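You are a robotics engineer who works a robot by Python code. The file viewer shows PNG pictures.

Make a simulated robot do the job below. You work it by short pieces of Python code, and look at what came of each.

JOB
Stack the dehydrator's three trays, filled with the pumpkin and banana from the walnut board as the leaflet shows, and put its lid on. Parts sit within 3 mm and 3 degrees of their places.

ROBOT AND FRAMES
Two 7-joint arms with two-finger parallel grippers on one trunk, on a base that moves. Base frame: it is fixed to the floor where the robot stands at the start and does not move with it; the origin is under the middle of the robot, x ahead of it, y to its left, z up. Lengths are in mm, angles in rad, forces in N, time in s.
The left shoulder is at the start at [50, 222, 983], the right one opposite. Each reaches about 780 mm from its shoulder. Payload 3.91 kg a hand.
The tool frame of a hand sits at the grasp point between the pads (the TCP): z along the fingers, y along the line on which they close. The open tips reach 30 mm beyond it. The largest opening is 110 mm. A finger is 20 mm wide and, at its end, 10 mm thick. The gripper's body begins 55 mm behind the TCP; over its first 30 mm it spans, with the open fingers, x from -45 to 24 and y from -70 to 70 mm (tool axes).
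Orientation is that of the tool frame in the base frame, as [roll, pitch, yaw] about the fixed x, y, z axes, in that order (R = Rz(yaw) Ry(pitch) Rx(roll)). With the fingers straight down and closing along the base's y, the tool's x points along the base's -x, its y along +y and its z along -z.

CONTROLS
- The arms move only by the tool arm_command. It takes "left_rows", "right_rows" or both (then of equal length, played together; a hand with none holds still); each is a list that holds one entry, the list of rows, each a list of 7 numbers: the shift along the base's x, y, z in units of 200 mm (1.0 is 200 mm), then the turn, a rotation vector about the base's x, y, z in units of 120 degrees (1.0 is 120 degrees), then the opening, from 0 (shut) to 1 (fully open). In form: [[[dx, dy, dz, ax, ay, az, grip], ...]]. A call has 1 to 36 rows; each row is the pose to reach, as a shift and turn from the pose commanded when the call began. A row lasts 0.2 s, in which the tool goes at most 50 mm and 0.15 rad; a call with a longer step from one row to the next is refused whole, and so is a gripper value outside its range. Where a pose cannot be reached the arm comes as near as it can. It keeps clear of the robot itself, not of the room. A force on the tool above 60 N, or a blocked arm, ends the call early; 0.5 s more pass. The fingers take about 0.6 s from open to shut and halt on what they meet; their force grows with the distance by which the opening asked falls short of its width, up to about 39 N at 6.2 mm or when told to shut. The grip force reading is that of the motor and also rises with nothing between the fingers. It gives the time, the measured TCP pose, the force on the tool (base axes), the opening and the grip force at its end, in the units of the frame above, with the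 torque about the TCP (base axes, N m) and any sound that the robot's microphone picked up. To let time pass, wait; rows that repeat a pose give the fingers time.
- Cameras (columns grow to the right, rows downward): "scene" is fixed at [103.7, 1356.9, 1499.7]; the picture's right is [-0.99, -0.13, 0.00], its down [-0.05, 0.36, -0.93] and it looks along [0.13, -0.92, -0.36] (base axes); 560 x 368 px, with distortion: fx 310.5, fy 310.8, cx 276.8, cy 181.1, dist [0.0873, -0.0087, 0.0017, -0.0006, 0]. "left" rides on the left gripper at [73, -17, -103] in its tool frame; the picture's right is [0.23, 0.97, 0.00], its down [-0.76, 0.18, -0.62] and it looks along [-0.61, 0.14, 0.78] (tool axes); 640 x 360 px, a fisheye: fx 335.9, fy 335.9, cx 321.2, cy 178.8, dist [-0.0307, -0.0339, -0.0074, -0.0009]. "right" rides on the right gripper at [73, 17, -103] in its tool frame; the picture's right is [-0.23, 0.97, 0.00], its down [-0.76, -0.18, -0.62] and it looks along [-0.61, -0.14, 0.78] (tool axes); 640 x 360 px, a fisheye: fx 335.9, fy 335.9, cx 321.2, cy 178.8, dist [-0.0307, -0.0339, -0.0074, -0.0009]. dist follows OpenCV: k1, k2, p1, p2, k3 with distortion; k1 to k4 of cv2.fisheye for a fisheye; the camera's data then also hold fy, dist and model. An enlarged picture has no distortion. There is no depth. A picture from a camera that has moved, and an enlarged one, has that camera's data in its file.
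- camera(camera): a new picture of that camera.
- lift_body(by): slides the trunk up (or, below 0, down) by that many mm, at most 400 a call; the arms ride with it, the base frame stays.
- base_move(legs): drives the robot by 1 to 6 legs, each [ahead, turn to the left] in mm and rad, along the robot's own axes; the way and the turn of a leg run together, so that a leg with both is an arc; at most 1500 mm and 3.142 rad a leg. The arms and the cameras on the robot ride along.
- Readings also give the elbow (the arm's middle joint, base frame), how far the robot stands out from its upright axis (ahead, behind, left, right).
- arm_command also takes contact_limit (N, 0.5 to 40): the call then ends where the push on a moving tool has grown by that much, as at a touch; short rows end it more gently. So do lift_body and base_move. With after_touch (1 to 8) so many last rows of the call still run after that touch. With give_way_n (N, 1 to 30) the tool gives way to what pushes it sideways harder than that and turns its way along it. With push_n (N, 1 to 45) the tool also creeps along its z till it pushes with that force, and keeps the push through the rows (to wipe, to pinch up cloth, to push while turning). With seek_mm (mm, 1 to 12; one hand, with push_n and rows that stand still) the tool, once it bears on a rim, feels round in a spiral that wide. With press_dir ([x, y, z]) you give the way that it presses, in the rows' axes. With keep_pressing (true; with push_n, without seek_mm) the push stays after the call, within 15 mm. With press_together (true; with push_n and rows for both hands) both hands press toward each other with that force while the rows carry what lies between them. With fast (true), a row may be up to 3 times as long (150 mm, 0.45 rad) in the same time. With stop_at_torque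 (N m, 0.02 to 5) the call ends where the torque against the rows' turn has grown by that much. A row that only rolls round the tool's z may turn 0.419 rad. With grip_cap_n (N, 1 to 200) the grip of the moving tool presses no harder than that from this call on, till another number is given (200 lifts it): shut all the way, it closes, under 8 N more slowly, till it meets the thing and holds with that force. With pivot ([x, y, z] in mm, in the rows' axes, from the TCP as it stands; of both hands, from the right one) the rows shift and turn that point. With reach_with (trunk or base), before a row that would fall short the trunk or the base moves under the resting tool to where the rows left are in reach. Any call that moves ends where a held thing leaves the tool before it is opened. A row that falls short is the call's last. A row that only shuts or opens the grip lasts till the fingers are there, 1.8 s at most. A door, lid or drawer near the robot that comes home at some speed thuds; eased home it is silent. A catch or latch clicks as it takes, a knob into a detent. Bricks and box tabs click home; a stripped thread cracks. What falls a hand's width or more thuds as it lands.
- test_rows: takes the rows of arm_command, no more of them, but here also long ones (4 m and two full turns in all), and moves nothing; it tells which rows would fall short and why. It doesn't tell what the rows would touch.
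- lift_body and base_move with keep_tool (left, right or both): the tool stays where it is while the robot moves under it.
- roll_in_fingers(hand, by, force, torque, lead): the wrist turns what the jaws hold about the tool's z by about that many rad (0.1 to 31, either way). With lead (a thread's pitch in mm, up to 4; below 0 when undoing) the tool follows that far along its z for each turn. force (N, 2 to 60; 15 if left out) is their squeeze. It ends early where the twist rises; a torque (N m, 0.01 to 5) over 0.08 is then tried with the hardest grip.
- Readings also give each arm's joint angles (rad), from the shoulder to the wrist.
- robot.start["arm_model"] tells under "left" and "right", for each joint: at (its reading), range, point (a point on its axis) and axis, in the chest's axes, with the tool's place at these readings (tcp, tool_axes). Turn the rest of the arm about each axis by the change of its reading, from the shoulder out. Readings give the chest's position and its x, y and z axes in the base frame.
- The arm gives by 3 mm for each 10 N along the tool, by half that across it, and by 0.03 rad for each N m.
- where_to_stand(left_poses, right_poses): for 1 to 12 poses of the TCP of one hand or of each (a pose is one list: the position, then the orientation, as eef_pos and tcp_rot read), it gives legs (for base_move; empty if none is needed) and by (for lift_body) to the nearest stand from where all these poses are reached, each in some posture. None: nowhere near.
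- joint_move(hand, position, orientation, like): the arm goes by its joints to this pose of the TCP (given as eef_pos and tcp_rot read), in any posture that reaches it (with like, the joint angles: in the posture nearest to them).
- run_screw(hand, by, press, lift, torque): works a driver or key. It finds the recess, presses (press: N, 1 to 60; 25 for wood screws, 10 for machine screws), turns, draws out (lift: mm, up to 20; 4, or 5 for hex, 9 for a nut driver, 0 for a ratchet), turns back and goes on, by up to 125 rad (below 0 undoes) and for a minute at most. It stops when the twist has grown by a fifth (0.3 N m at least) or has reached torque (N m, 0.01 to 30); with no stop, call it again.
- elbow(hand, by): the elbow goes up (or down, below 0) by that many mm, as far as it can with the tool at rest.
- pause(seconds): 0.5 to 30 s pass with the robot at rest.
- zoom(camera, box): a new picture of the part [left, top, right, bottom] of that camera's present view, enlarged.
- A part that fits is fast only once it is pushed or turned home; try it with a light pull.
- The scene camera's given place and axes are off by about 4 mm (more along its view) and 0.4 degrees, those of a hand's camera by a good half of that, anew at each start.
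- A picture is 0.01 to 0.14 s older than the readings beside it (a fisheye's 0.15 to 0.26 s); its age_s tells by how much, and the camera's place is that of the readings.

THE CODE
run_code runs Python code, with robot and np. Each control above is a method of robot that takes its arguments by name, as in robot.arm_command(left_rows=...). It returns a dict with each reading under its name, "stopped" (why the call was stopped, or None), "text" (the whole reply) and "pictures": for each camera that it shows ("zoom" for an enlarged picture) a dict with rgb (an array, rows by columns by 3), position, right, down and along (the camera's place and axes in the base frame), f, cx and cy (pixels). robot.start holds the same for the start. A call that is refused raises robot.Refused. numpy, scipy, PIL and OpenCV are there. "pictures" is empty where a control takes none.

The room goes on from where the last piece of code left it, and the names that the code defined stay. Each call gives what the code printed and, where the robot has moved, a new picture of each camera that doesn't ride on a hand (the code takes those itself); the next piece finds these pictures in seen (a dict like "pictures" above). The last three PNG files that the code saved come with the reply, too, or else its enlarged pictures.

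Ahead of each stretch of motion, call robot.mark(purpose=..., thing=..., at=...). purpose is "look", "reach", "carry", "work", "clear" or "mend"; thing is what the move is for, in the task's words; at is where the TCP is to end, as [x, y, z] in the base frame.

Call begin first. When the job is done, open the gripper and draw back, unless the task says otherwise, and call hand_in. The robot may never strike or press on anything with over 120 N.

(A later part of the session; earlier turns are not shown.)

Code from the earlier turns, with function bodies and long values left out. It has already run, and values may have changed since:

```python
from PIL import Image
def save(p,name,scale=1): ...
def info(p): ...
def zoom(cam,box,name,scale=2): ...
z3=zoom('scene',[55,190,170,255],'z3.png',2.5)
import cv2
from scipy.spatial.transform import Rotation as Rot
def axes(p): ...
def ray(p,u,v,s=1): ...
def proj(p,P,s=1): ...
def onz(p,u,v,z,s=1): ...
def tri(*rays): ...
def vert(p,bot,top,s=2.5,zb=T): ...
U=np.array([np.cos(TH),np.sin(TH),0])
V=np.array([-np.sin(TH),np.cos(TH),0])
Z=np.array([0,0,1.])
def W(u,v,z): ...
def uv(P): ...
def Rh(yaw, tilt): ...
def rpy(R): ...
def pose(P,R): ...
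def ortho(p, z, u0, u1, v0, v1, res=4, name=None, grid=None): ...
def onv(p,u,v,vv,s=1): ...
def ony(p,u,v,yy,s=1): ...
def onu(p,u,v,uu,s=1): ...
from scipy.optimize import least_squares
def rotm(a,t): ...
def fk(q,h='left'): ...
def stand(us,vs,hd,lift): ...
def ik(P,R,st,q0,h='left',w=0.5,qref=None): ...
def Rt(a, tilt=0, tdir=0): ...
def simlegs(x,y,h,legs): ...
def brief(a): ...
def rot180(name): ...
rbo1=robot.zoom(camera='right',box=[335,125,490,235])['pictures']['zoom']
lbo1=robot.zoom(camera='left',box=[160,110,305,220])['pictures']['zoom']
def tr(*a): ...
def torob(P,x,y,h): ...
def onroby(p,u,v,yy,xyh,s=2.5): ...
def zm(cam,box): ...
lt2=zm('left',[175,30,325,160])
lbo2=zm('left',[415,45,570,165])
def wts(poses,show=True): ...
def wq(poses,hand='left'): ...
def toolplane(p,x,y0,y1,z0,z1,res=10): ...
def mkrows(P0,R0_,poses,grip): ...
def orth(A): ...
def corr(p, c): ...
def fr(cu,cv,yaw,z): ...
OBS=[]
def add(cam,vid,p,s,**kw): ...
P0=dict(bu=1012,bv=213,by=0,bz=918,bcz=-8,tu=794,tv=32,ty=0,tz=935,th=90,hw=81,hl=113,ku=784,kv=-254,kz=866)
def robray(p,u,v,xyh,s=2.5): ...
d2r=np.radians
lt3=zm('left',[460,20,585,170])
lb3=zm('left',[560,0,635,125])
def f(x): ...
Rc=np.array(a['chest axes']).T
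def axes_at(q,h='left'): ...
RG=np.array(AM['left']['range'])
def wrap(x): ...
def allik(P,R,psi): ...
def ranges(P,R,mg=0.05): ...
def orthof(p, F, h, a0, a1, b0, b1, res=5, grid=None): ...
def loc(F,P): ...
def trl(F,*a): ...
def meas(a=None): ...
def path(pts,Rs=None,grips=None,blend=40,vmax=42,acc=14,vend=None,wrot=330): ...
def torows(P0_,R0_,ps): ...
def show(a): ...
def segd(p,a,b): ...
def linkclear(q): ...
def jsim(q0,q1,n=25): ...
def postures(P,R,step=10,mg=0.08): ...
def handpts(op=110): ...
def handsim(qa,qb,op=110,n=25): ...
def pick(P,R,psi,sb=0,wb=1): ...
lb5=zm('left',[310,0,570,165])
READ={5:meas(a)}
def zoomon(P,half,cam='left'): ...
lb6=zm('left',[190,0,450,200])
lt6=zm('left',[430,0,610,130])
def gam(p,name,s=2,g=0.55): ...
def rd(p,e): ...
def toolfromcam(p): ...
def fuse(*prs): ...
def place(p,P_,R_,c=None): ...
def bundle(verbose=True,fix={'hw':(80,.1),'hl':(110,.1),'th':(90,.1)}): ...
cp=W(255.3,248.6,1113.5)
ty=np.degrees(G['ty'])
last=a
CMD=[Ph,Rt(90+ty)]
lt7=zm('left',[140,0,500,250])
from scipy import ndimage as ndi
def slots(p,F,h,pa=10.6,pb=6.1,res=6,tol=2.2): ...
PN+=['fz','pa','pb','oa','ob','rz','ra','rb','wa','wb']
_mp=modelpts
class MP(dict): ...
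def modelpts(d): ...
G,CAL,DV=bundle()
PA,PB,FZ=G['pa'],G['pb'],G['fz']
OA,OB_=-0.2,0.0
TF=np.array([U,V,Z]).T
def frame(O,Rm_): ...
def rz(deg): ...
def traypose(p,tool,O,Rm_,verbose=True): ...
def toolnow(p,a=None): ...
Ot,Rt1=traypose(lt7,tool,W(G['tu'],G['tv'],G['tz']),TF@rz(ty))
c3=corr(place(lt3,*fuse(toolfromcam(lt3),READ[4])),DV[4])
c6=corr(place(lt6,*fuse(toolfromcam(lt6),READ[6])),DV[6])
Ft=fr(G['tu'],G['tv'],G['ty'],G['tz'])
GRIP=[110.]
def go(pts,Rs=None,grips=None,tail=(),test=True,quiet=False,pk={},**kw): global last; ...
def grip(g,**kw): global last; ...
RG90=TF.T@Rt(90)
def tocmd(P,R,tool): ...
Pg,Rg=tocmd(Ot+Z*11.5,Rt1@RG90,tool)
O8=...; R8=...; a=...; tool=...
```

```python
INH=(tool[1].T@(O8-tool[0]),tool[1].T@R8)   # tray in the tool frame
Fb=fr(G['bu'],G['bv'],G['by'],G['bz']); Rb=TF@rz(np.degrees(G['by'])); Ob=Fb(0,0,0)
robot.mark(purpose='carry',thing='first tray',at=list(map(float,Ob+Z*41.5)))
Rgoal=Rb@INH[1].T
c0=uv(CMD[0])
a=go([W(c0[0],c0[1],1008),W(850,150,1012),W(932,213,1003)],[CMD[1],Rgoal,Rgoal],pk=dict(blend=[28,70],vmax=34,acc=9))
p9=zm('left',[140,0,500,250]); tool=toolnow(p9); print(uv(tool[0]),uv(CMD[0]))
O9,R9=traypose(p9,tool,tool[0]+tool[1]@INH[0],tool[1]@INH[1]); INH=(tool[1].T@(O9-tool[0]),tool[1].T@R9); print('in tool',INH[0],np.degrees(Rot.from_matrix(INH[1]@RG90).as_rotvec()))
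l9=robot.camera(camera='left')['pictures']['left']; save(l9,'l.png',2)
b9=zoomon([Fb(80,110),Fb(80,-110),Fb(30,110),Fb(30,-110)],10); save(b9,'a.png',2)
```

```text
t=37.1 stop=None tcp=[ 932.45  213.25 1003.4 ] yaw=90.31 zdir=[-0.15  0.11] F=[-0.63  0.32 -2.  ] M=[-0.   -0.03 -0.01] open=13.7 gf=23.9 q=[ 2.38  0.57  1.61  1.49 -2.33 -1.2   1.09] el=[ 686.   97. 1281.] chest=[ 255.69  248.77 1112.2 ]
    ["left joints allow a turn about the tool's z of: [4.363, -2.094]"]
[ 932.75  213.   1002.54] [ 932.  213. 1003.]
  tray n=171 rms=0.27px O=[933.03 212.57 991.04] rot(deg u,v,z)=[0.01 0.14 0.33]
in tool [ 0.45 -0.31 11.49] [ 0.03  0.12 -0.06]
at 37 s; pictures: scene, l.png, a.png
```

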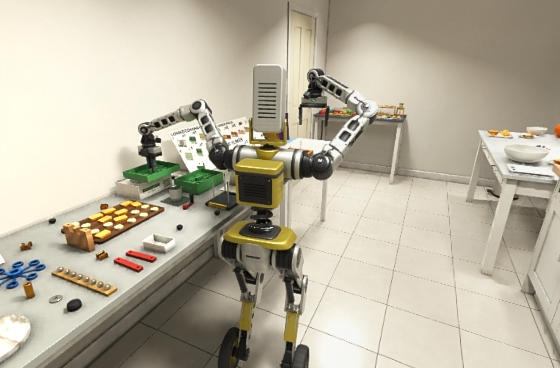

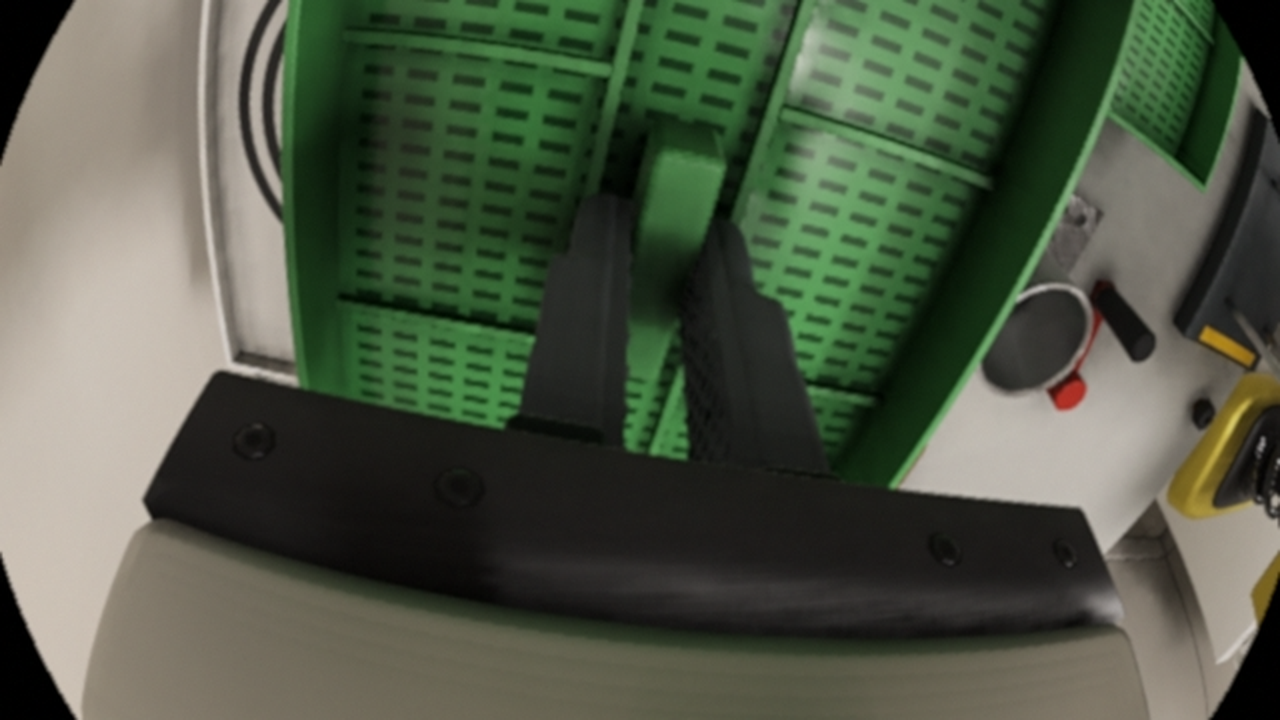

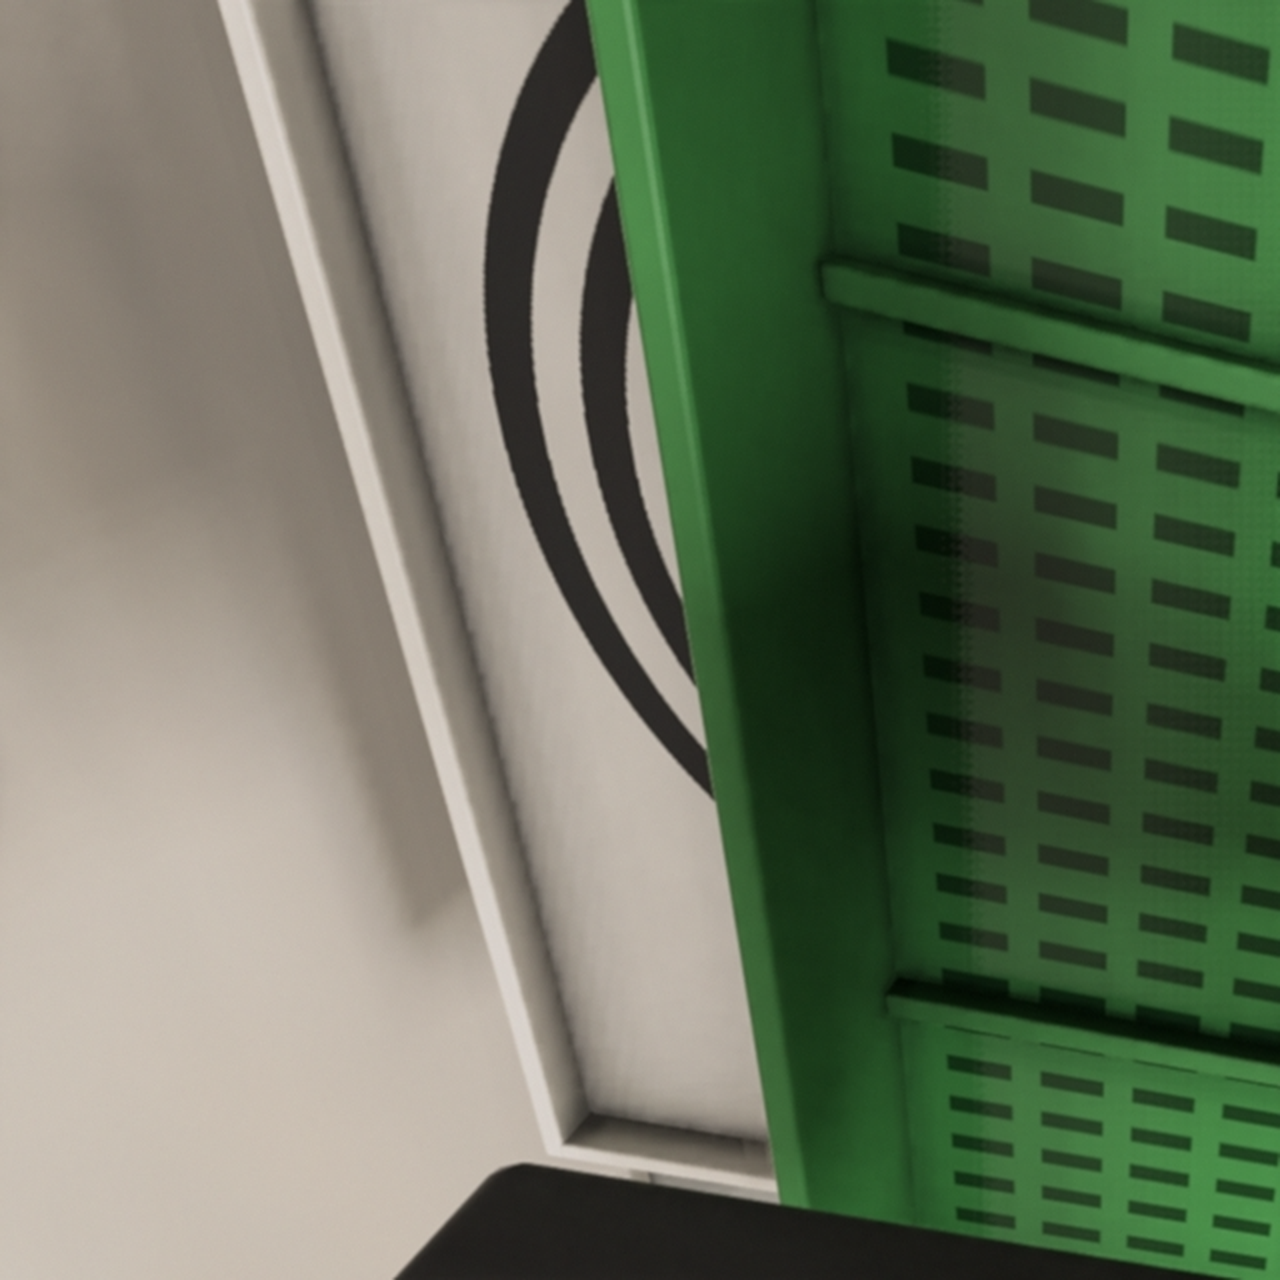

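```python
c9=place(b9,*tool)
for q in [(546,1155),(218,0),(380,573)]: print(q,loc(Fb,onz(c9,*q,G['bz'],2)))
print('inner corner',loc(Fb,onz(c9,563,1144,G['bz'],2)),'outer +v edge',loc(Fb,onz(c9,775,1193,G['bz'],2)))
c6b=corr(place(lb6,*fuse(toolfromcam(lb6),READ[6])),DV[6])
A=orthof(c9,Fb,G['bcz'],30,90,-50,120,6,10); B=orthof(c6b,Fb,G['bcz'],30,90,-50,120,6,10)
Image.fromarray(np.vstack([A,B,(A//2+B//2)])).save('a.png')
zs=zm('scene',[112,150,182,205]); save(zs,'b.png',2.5)
```

```text
(546, 1155) [ 80.07 111.24   0.  ]
(218, 0) [ 79.78 -36.66   0.  ]
(380, 573) [79.97 18.83  0.  ]
inner corner [ 77.01 108.23   0.  ] outer +v edge [ 46.04 111.48   0.  ]
at 37 s; pictures: a.png, b.png
```

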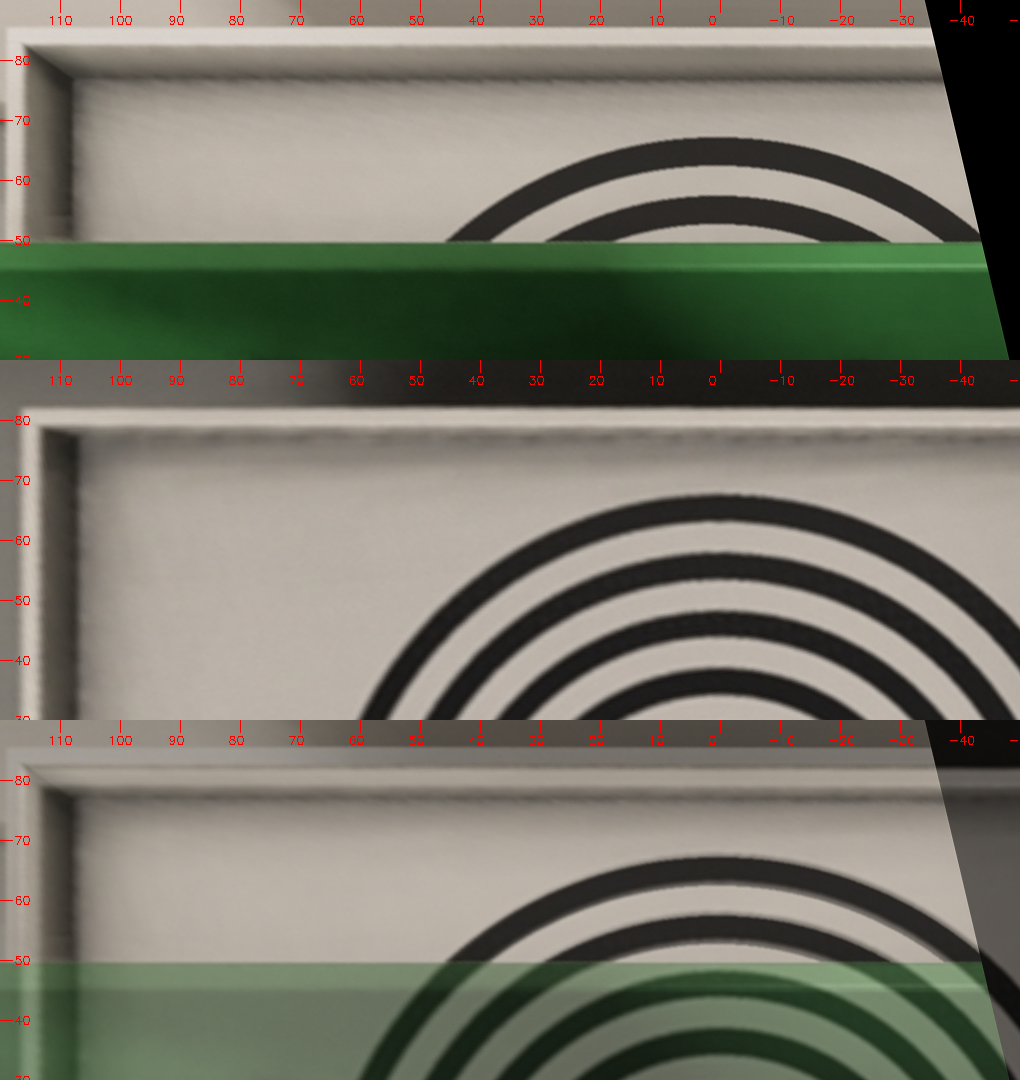

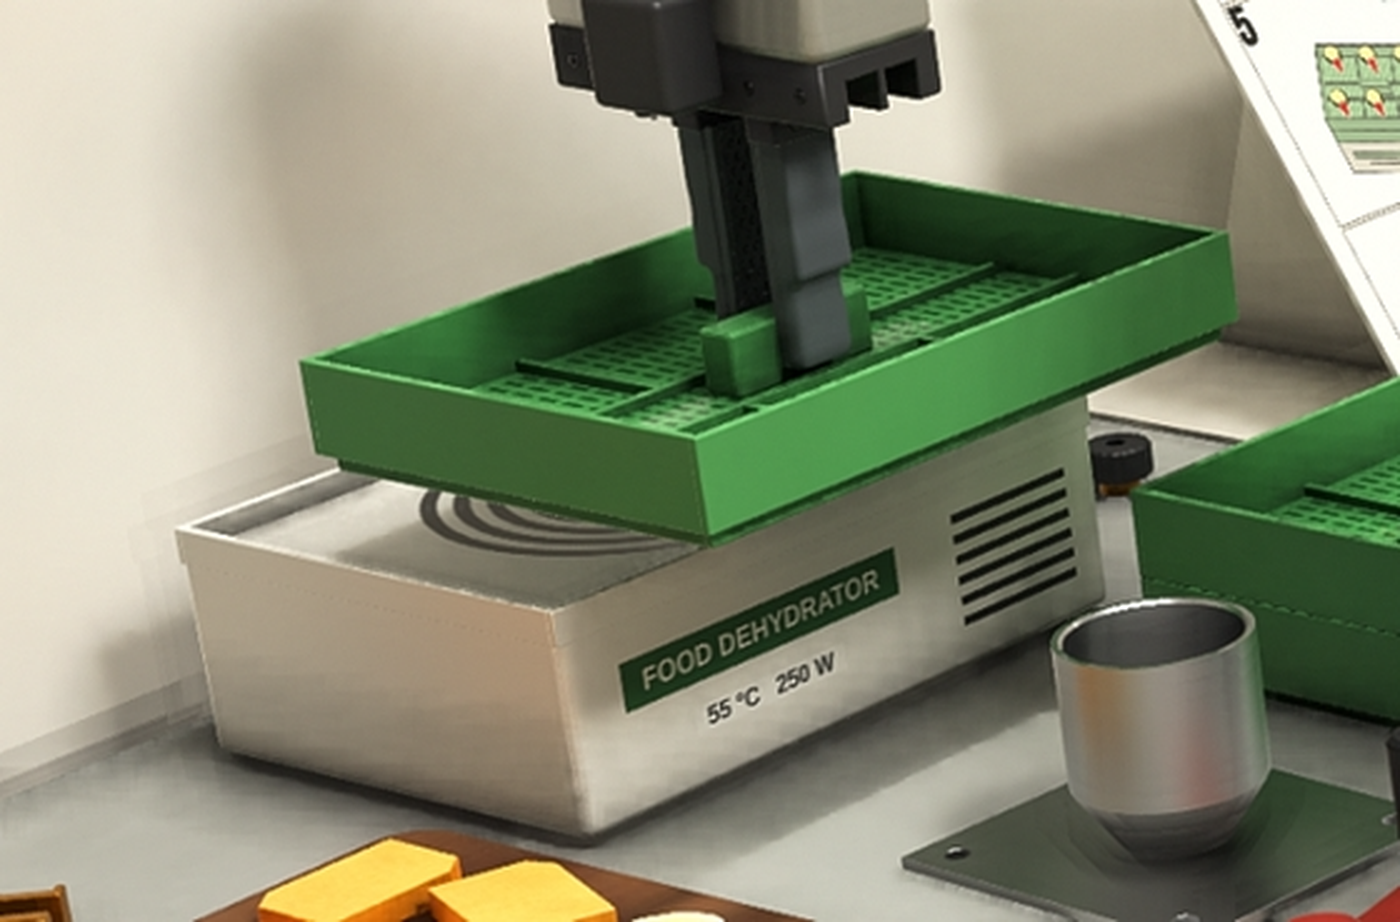

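```python
Ogoal=Fb(-0.4,0.4,30); Rreal=Rb@INH[1].T; Preal=Ogoal-Rreal@INH[0]
Pc,Rcm=tocmd(Preal,Rreal,tool); print(uv(Pc))
a=go([Pc+Z*34,Pc+Z*12],[Rcm,Rcm],pk=dict(blend=20,vmax=26,acc=8))
a=go([Pc-Z*2.5],pk=dict(vmax=3,acc=3),contact_limit=4)
p10=zm('left',[140,0,500,250]); tool=toolnow(p10); print(uv(tool[0]),'goal',uv(Preal))
O10,R10=traypose(p10,tool,tool[0]+tool[1]@INH[0],tool[1]@INH[1]); print('in tool',tool[1].T@(O10-tool[0]))
zs=zm('scene',[112,150,182,205]); save(zs,'b.png',2.5)
```

```text
[1000.49  214.29  968.13]
t=38.9 stop=None tcp=[1001.17  213.79  980.1 ] yaw=90.43 zdir=[-0.15  0.11] F=[-0.66  0.73 -1.9 ] M=[ 0.03 -0.01  0.  ] open=13.7 gf=23.3 q=[ 2.31  0.82  1.67  1.08 -2.34 -1.28  1.23] el=[ 732.  130. 1238.] chest=[ 254.99  248.65 1113.1 ]
    ["left joints allow a turn about the tool's z of: [4.363, -1.92]"]
t=40.8 stop=stopped in row 6 (left hand): the force on the tool changed by as much as was asked; the commanded pose now lies on the row's line, as far along as the tool got tcp=[1000.32  214.15  968.9 ] yaw=90.31 zdir=[-0.15  0.11] F=[ 0.27  1.77 -0.4 ] M=[-0.07  0.01 -0.02] open=13.7 gf=23.8 q=[ 2.28  0.83  1.69  1.09 -2.33 -1.26  1.22] el=[ 737.  129. 1232.] chest=[ 254.83  248.5  1113.  ]
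    ["left joints allow a turn about the tool's z of: [4.363, -1.92]", "stopped in row 6 (left hand): the force on the tool changed by as much as was asked; the commanded pose now lies on the row's line, as far along as the tool got"]
[1000.78  214.05  968.08] goal [1001.24  214.28  967.67]
  tray n=162 rms=0.24px O=[1001.07  213.63  956.58] rot(deg u,v,z)=[-0.05  0.04  0.32]
in tool [ 0.44 -0.31 11.5 ]
at 41 s; pictures: scene, b.png
```

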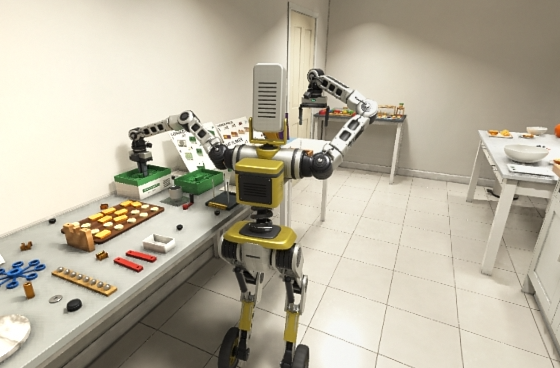

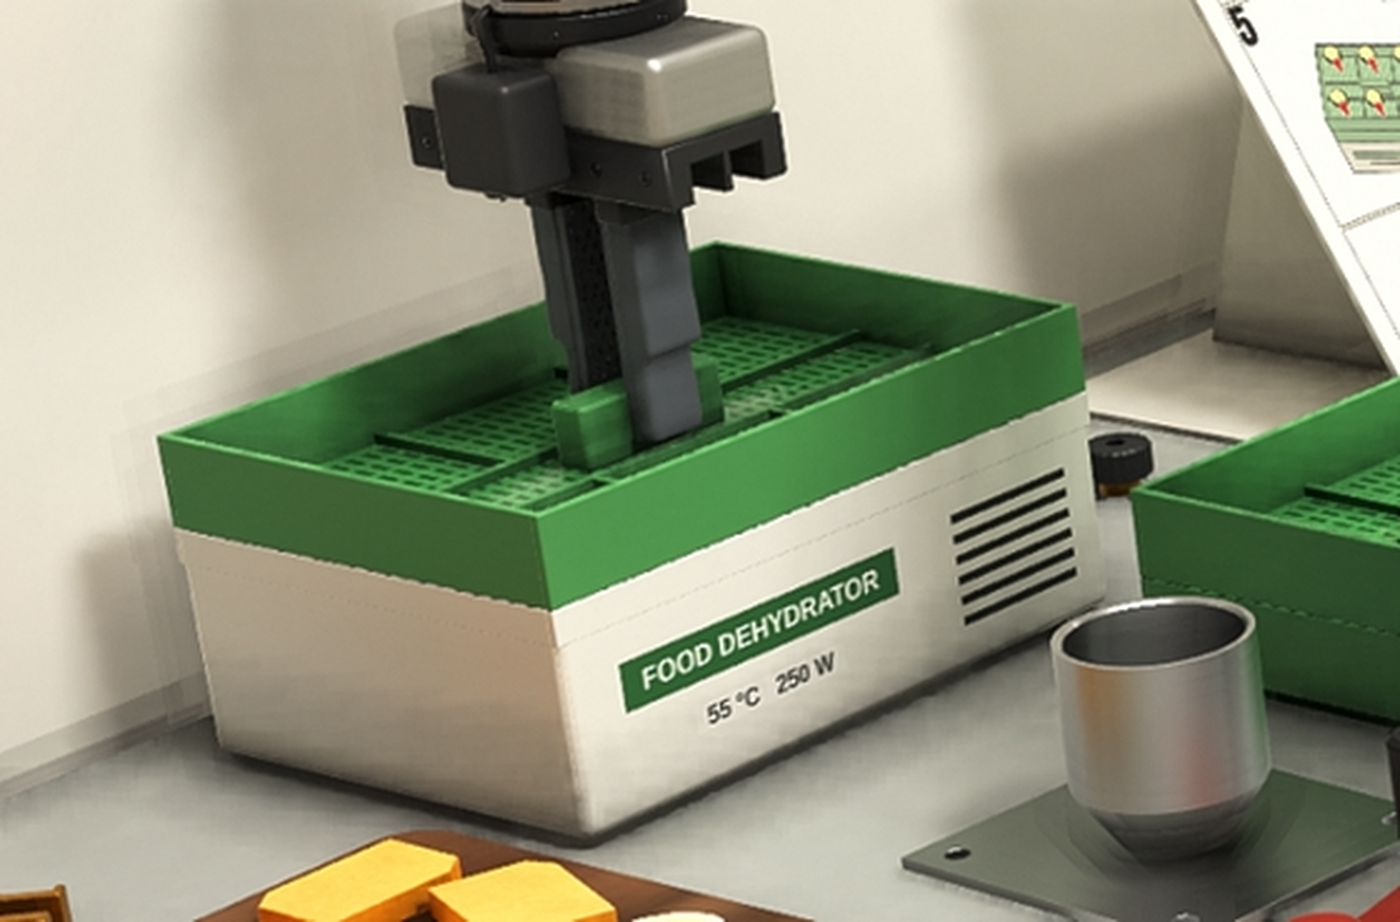

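```python
TRAY={1:(O10.copy(),TF@rz(0.34))}
F0_=frame(np.zeros(3),TF)
def vw(p,vid): return corr(place(p,*fuse(toolfromcam(p),READ[vid])),DV[vid])
views=[vw(lbo2,3),vw(lbo1,2),corr(rbo1,CAL['right']+DV[1]),vw(lb3,4),vw(lb6,6),vw(lb5,5),corr(z3,CAL['scene'])]
ims=[orthof(c,F0_,871,720,960,340,680,1.8,20) for c in views[:6]]
Image.fromarray(np.vstack([np.hstack(ims[0:2]),np.hstack(ims[2:4]),np.hstack(ims[4:6])])).save('a.png')
Image.fromarray(orthof(views[0],F0_,871,720,960,340,680,3.5,20)).save('b.png')
```

```text
at 41 s; pictures: a.png, b.png
```

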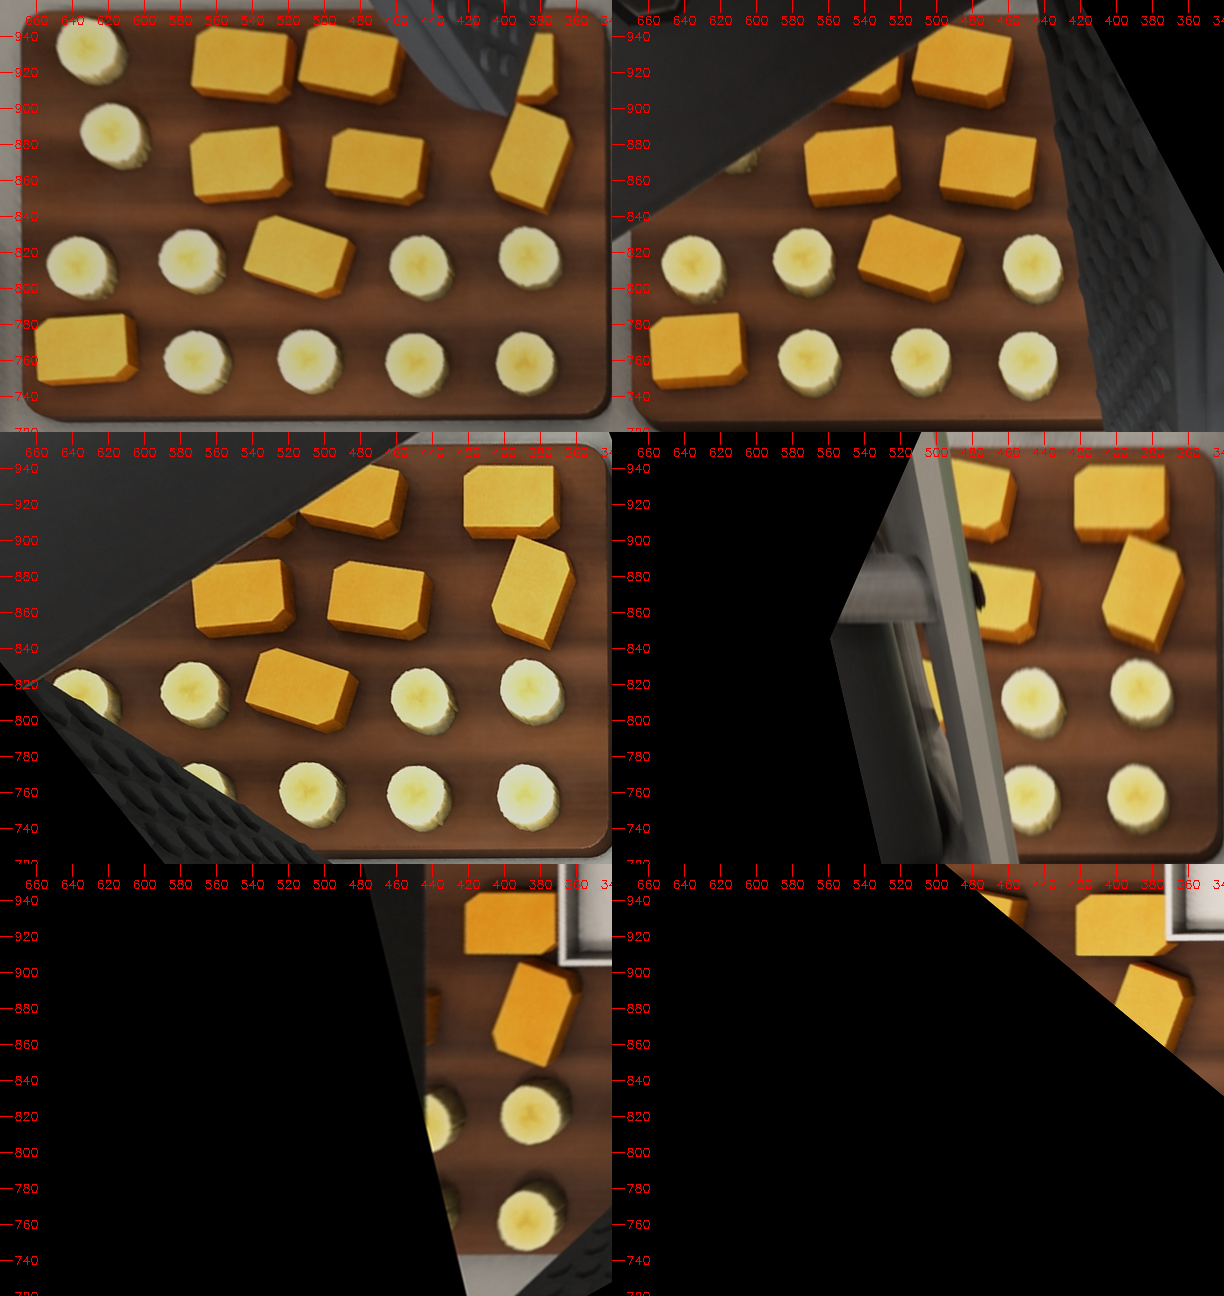

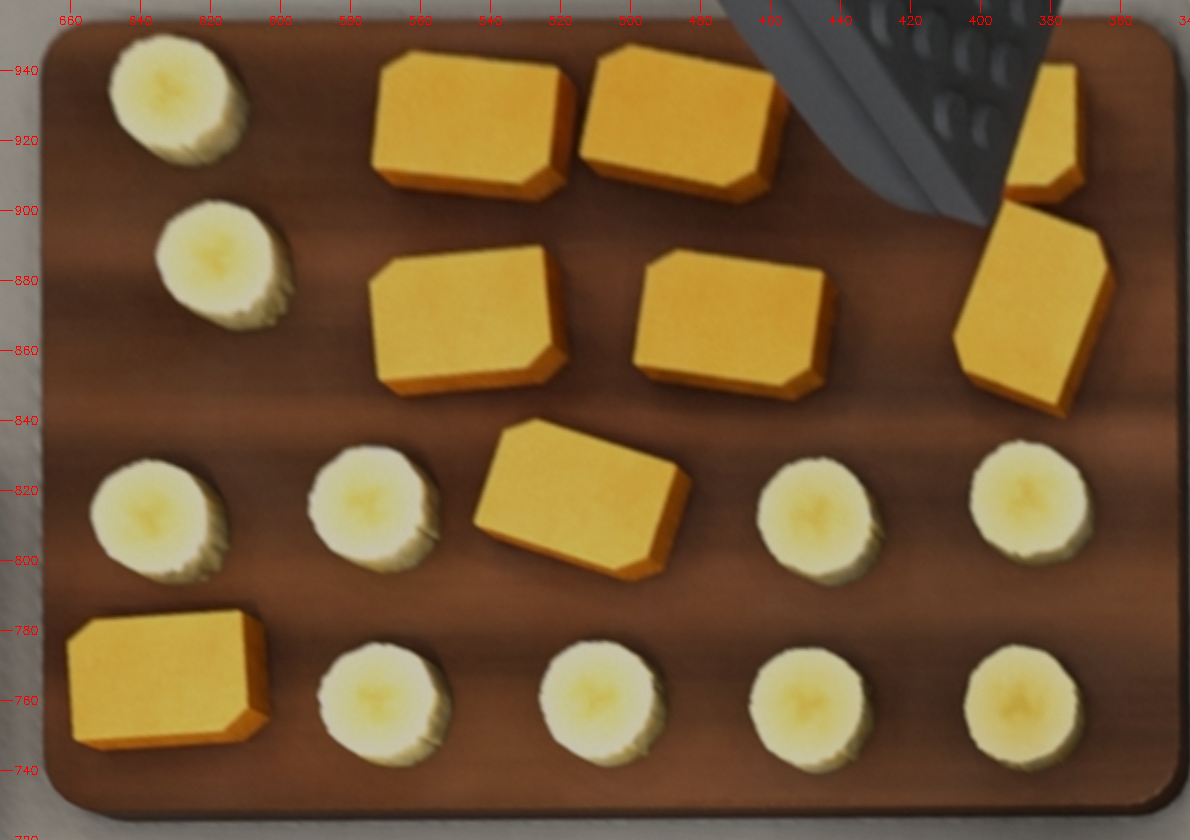

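```python
def outline(kind,A=17.,B=25.,c=6.5,rb=16.):
    if kind=='B':
        t=np.linspace(0,2*np.pi,48,endpoint=False); n=np.c_[np.cos(t),np.sin(t)]; return n*rb,n
    poly=np.array([(A,-B),(A,B-c),(A-c,B),(-A,B),(-A,-B+c),(-A+c,-B)]); P=[];N=[]
    for i in range(6):
        a_,b_=poly[i],poly[(i+1)%6]; L=np.linalg.norm(b_-a_); t=(b_-a_)/L
        if L<12: continue
        for s in np.arange(2.5,L-2.4,2.2): P.append(a_+t*s); N.append([t[1],-t[0]])
    return np.array(P),np.array(N)
def edges(pc,F,pts,nrm,rng,ch):
    ds=np.arange(-rng-1,rng+1.01,0.1); X=pts[:,None]+nrm[:,None]*ds[None,:,None]
    O=F(0,0,0); P=O+X[...,:1]*(F(1,0,0)-O)+X[...,1:]*(F(0,1,0)-O)
    q=proj(pc,P.reshape(-1,3)).reshape(len(pts),len(ds),2).astype(np.float32)
    S=(np.asarray(pc['rgb']).astype(np.float32)@np.array(ch,np.float32)); H,Wd=S.shape
    prof=cv2.remap(S,q[...,0],q[...,1],cv2.INTER_LINEAR); inside=(q.min((1,2))>0)&(q[...,0].max(1)<Wd-1)&(q[...,1].max(1)<H-1)
    g=-ndi.gaussian_filter1d(prof,3,axis=1,order=1); g[:,:10]=0; g[:,-10:]=0
    off=np.zeros(len(pts)); st=np.zeros(len(pts))
    for i in range(len(pts)):
        m=g[i].max(); pk=[k for k in range(10,len(ds)-10) if g[i,k]>=0.5*m and g[i,k]>=g[i,k-1] and g[i,k]>=g[i,k+1]]
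        if not pk or m<=0: continue
        off[i]=ds[pk[0]]; st[i]=g[i,pk[0]]
    return off,st*inside
def fitpiece(pc,kind,u,v,z,th=0.,rngs=(3.5,1.6,1.0),ch=(1,1,0),free=False,Rm_=None,use=None,name=None):
    """top face's outline on the plane at height z (table frame; th in deg). Returns u,v,th,info"""
    x=np.array([u,v,th,0.,0.]); pts0,nrm=outline(kind)
    if use is not None: k=use(pts0,nrm); pts0=pts0[k]; nrm=nrm[k]
    for rng in rngs:
        F=frame(W(x[0],x[1],z),TF@rz(x[2])); grow=np.abs(nrm[:,0])*x[3]+np.abs(nrm[:,1])*x[4] if kind=='P' else np.full(len(nrm),x[3])
        pts=pts0+nrm*grow[:,None]; off,st=edges(pc,F,pts,nrm,rng,ch); ok=st>max(0.2*np.median(st),0.5)
        J=np.c_[nrm,(nrm[:,1]*pts[:,0]-nrm[:,0]*pts[:,1])*np.pi/180*(kind=='P'),np.abs(nrm[:,0]) if kind=='P' else np.ones(len(nrm)),np.abs(nrm[:,1])*(kind=='P')]
        pw=0.05 if free else 3.
        s=least_squares(lambda d:np.r_[(J@d-off)[ok],0.01*d[:3],pw*(x[3:]+d[3:])],np.zeros(5),loss='soft_l1' if rng>2 else 'cauchy',f_scale=0.3)
        d=s.x; x[:2]+=rz(x[2])[:2,:2]@d[:2]; x[2:]+=d[2:]
    res=(J@d-off)[ok]; inl=np.abs(res)<0.6
    if name is not None:
        F=frame(W(x[0],x[1],z),TF@rz(x[2])); im=orthof(pc,F,0,-35,35,-42,42,7)
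        for a_,b_ in pts0: cv2.circle(im,(int((42-b_)*7),int((35-a_)*7)),1,(255,0,0),-1)
        name.append(im)
    return x[0],x[1],x[2],dict(n=int(inl.sum()),of=len(pts0),rms=round(float(np.sqrt(np.mean(res[inl]**2))),2),grow=np.round(x[3:],2))
init={'P1':(873,386,70),'P2':(925,397,0),'P3':(869,473,-8),'P4':(926,487,-11),'P5':(870,548,5),'P6':(925,547,-5),'P7':(818,517,-18),'P8':(767,635,3),
 'B1':(758,389,0),'B2':(817,388,0),'B3':(759,450,0),'B4':(813,448,0),'B5':(761,510,0),'B6':(760,573,0),'B7':(816,576,0),'B8':(812,638,0),'B9':(887,619,0),'B10':(934,633,0)}
vis={0:[k for k in init if k not in ('P2',)],1:['P3','P4','P5','P7','P8','B3','B4','B5','B6','B7','B8'],2:['P1','P2','P3','P5','P7','B1','B2','B3','B4','B5','B7'],3:['P1','P2','B1','B2','B3','B4'],4:['P1','P2','B1','B2']}
PC={}
for k,(u_,v_,t_) in init.items():
    rays=[];ths=[];gr=[]
    for i,ks in vis.items():
        if k in ks:
            a_,b_,t,inf=fitpiece(views[i],k[0],u_,v_,871,t_,free=True); P=W(a_,b_,871); o=np.array(views[i]['position']); rays.append((o,(P-o)/np.linalg.norm(P-o))); ths.append(t); gr.append(inf['grow'])
    if len(rays)>1:
        X,e=tri(*rays); print(k,uv(X),e,np.round(ths,1),np.round(np.mean(gr,0),2))
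    PC[k]=(rays,np.mean(ths))
def track(q,ps,wts=np.ones(7)):
    q=np.array(q,float); out=[]
    for P,R in ps:
        Pc=Rc.T@(P-cp); Rq=Rc.T@R
        for it in range(6):
            p,Rr,pts=fk(q); ax=axes_at(q); J=np.r_[np.cross(ax,p-pts).T,300*ax.T]
            e=np.r_[Pc-p,300*Rot.from_matrix(Rq@Rr.T).as_rotvec()]; Wi=np.diag(1/wts)
            q=q+Wi@J.T@np.linalg.solve(J@Wi@J.T+1e-1*np.eye(6),e)
        out.append(q.copy())
    return np.array(out)
ps=path([W(785,37,956),W(785,37,1008),W(850,150,1012),W(932,213,1003)],[Rt(88.5),Rt(88.5),Rt(90.3),Rt(90.3)],[0]*4,blend=[28,70],vmax=10,acc=9)
print(track([2.19,-0.02,1.96,1.94,-2.08,-1.06,1.3],[(p[0],p[1]) for p in ps])[-1],'real [2.38 .57 1.61 1.49 -2.33 -1.2 1.09]')
```

```text
P1 [875.37 386.58 868.61] [0.2, 0.2, 0.3, 0.1] [69.5 69.5 69.6 69.6] [0.09 0.06]
P2 [926.33 398.89 868.64] [0.2, 0.2, 0.0] [-0.3 -0.3 -0.3] [ 0.18 -0.  ]
P3 [868.55 470.92 872.08] [0.3, 0.1, 0.3] [-8.3 -8.3 -8.3] [0.06 0.01]
P4 [925.75 485.48 872.61] [0.1, 0.1] [-11.6 -11.6] [0.12 0.1 ]
P5 [869.59 547.12 872.27] [0.4, 0.1, 0.3] [5.2 5.  5.1] [0.1  0.03]
P7 [817.99 514.44 872.37] [0.4, 0.2, 0.4] [-17.9 -18.  -18. ] [0.02 0.05]
P8 [765.69 632.18 873.96] [0.2, 0.2] [3.7 3.5] [0.1 0.1]
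B1 [759.81 389.55 868.51] [0.2, 0.4, 0.4, 0.0] [ 0.  0. -0. -0.] [0.35 0.  ]
B2 [818.87 387.41 868.34] [0.2, 0.2, 0.2, 0.1] [-0.  0.  0.  0.] [0.41 0.  ]
B3 [758.15 449.02 871.39] [0.2, 0.6, 0.5, 0.9] [-0. -0. -0.  0.] [0.55 0.  ]
B4 [811.71 446.46 871.86] [0.2, 0.5, 0.3, 0.8] [ 0. -0.  0. -0.] [0.41 0.  ]
B5 [759.92 508.08 872.5 ] [0.3, 0.2, 0.4] [-0. -0. -0.] [0.3 0. ]
B6 [758.42 569.57 874.09] [0.0, 0.0] [ 0. -0.] [0.46 0.  ]
B7 [815.19 573.23 872.68] [0.3, 0.1, 0.4] [0. 0. 0.] [0.31 0.  ]
B8 [810.61 634.22 873.72] [0.2, 0.2] [-0.  0.] [0.34 0.  ]
[ 2.37  0.57  1.6   1.49 -2.32 -1.2   1.09] real [2.38 .57 1.61 1.49 -2.33 -1.2 1.09]
at 41 s; pictures: none, as the robot has not moved
```

```python
ZT=869.
for k,(rays,th) in list(PC.items()):
    P=np.mean([uv(o+d*(ZT-o[2])/d[2]) for o,d in rays],0); PC[k]=np.array([P[0],P[1],th if k[0]=='P' else 0.])
print(PC)
def simpath(q,pts,Rs,**pk):
    ps=path(pts,Rs,[0]*len(pts),vmax=15,acc=15,**pk); Q=track(q,[(p[0],p[1]) for p in ps])
    mg=np.minimum(Q-RG[:,0],RG[:,1]-Q).min(0); cl=[linkclear(x) for x in Q[::2]]
    step=np.abs(np.diff(Q,axis=0)).max()
    return Q[-1],dict(margin=f"j{mg.argmin()+1}:{mg.min():.2f}",clear=round(min(c[0] for c in cl)),elz=round(min(c[1][2] for c in cl)),step=round(step,2))
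qn=np.array(last['left_joint angles'])
for k,(u_,v_,t_) in PC.items():
    R_=Rt(90+t_) if k!='B10' else Rt(90,12,42)
    q,inf=simpath(qn,[W(1001,214,968),W(1001,214,1015),W(u_,v_,1000),W(u_,v_,893)],[Rt(90),Rt(90),R_,R_]); print(k,q,inf)
```

```text
{'P1': array([875.21, 386.37,  69.55]), 'P2': array([926.14, 398.66,  -0.32]), 'P3': array([870.88, 472.39,  -8.28]), 'P4': array([928.8 , 486.98, -11.58]), 'P5': array([872.05, 549.16,   5.1 ]), 'P6': array([927.71, 548.39,  -6.02]), 'P7': array([820.21, 516.32, -17.97]), 'P8': array([768.45, 635.57,   3.62]), 'B1': array([759.71, 389.28,   0.  ]), 'B2': array([818.64, 387.06,   0.  ]), 'B3': array([759.55, 450.08,   0.  ]), 'B4': array([813.68, 447.73,   0.  ]), 'B5': array([761.84, 509.99,   0.  ]), 'B6': array([761.21, 572.45,   0.  ]), 'B7': array([817.59, 575.7 ,   0.  ]), 'B8': array([813.62, 637.47,   0.  ]), 'B9': array([887.09, 619.72,   0.  ]), 'B10': array([935.04, 633.25,   0.  ])}
P1 [ 2.39  0.96  1.43  1.67 -2.02 -1.01  1.67] {'margin': 'j5:0.53', 'clear': 85, 'elz': 1232, 'step': np.float64(0.04)}
P2 [ 2.66  1.05  1.34  1.4  -2.29 -0.98  0.69] {'margin': 'j1:0.30', 'clear': 85, 'elz': 1232, 'step': np.float64(0.04)}
P3 [ 2.96  1.07  1.    1.5  -2.27 -0.94  0.32] {'margin': 'j1:0.01', 'clear': 85, 'elz': 1236, 'step': np.float64(0.05)}
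P4 [ 3.02  1.23  0.88  1.15 -2.26 -1.11  0.41] {'margin': 'j1:-0.05', 'clear': 85, 'elz': 1200, 'step': np.float64(0.06)}
P5 [ 3.3   1.24  0.48  1.23 -2.15 -1.12  0.47] {'margin': 'j1:-0.33', 'clear': 85, 'elz': 1202, 'step': np.float64(0.07)}
P6 [ 3.63  1.3   0.2   0.89 -2.23 -1.22  0.5 ] {'margin': 'j1:-0.67', 'clear': 85, 'elz': 1170, 'step': np.float64(0.1)}
P7 [ 3.23  1.02  0.74  1.58 -2.31 -0.88 -0.  ] {'margin': 'j1:-0.26', 'clear': 85, 'elz': 1236, 'step': np.float64(0.05)}
P8 [ 3.84  0.99  0.06  1.28 -2.35 -1.01  0.24] {'margin': 'j1:-0.87', 'clear': 85, 'elz': 1228, 'step': np.float64(0.07)}
B1 [ 2.9   0.75  1.2   2.13 -2.18 -0.6   0.24] {'margin': 'j1:0.06', 'clear': 85, 'elz': 1236, 'step': np.float64(0.07)}
B2 [ 2.77  0.83  1.3   1.91 -2.21 -0.73  0.42] {'margin': 'j1:0.20', 'clear': 85, 'elz': 1236, 'step': np.float64(0.07)}
B3 [ 3.05  0.84  0.96  1.99 -2.21 -0.68  0.16] {'margin': 'j1:-0.08', 'clear': 85, 'elz': 1236, 'step': np.float64(0.07)}
B4 [ 2.93  0.93  1.06  1.8  -2.22 -0.8   0.31] {'margin': 'j1:0.04', 'clear': 85, 'elz': 1236, 'step': np.float64(0.06)}
B5 [ 3.21  0.94  0.71  1.81 -2.23 -0.79  0.11] {'margin': 'j1:-0.25', 'clear': 85, 'elz': 1236, 'step': np.float64(0.06)}
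B6 [ 3.48  1.    0.4   1.59 -2.26 -0.9   0.09] {'margin': 'j1:-0.51', 'clear': 85, 'elz': 1236, 'step': np.float64(0.06)}
B7 [ 3.48  1.13  0.36  1.37 -2.22 -1.03  0.24] {'margin': 'j1:-0.52', 'clear': 85, 'elz': 1222, 'step': np.float64(0.07)}
B8 [ 3.94  1.04  0.    1.08 -2.39 -1.09  0.32] {'margin': 'j1:-0.97', 'clear': 85, 'elz': 1204, 'step': np.float64(0.08)}
B9 [ 4.13  1.12 -0.11  0.75 -2.47 -1.21  0.58] {'margin': 'j1:-1.16', 'clear': 85, 'elz': 1173, 'step': np.float64(0.12)}
B10 [ 4.17  1.15 -0.15  0.69 -2.41 -1.03  0.61] {'margin': 'j1:-1.21', 'clear': 85, 'elz': 1164, 'step': np.float64(0.12)}
at 41 s; pictures: none, as the robot has not moved
```

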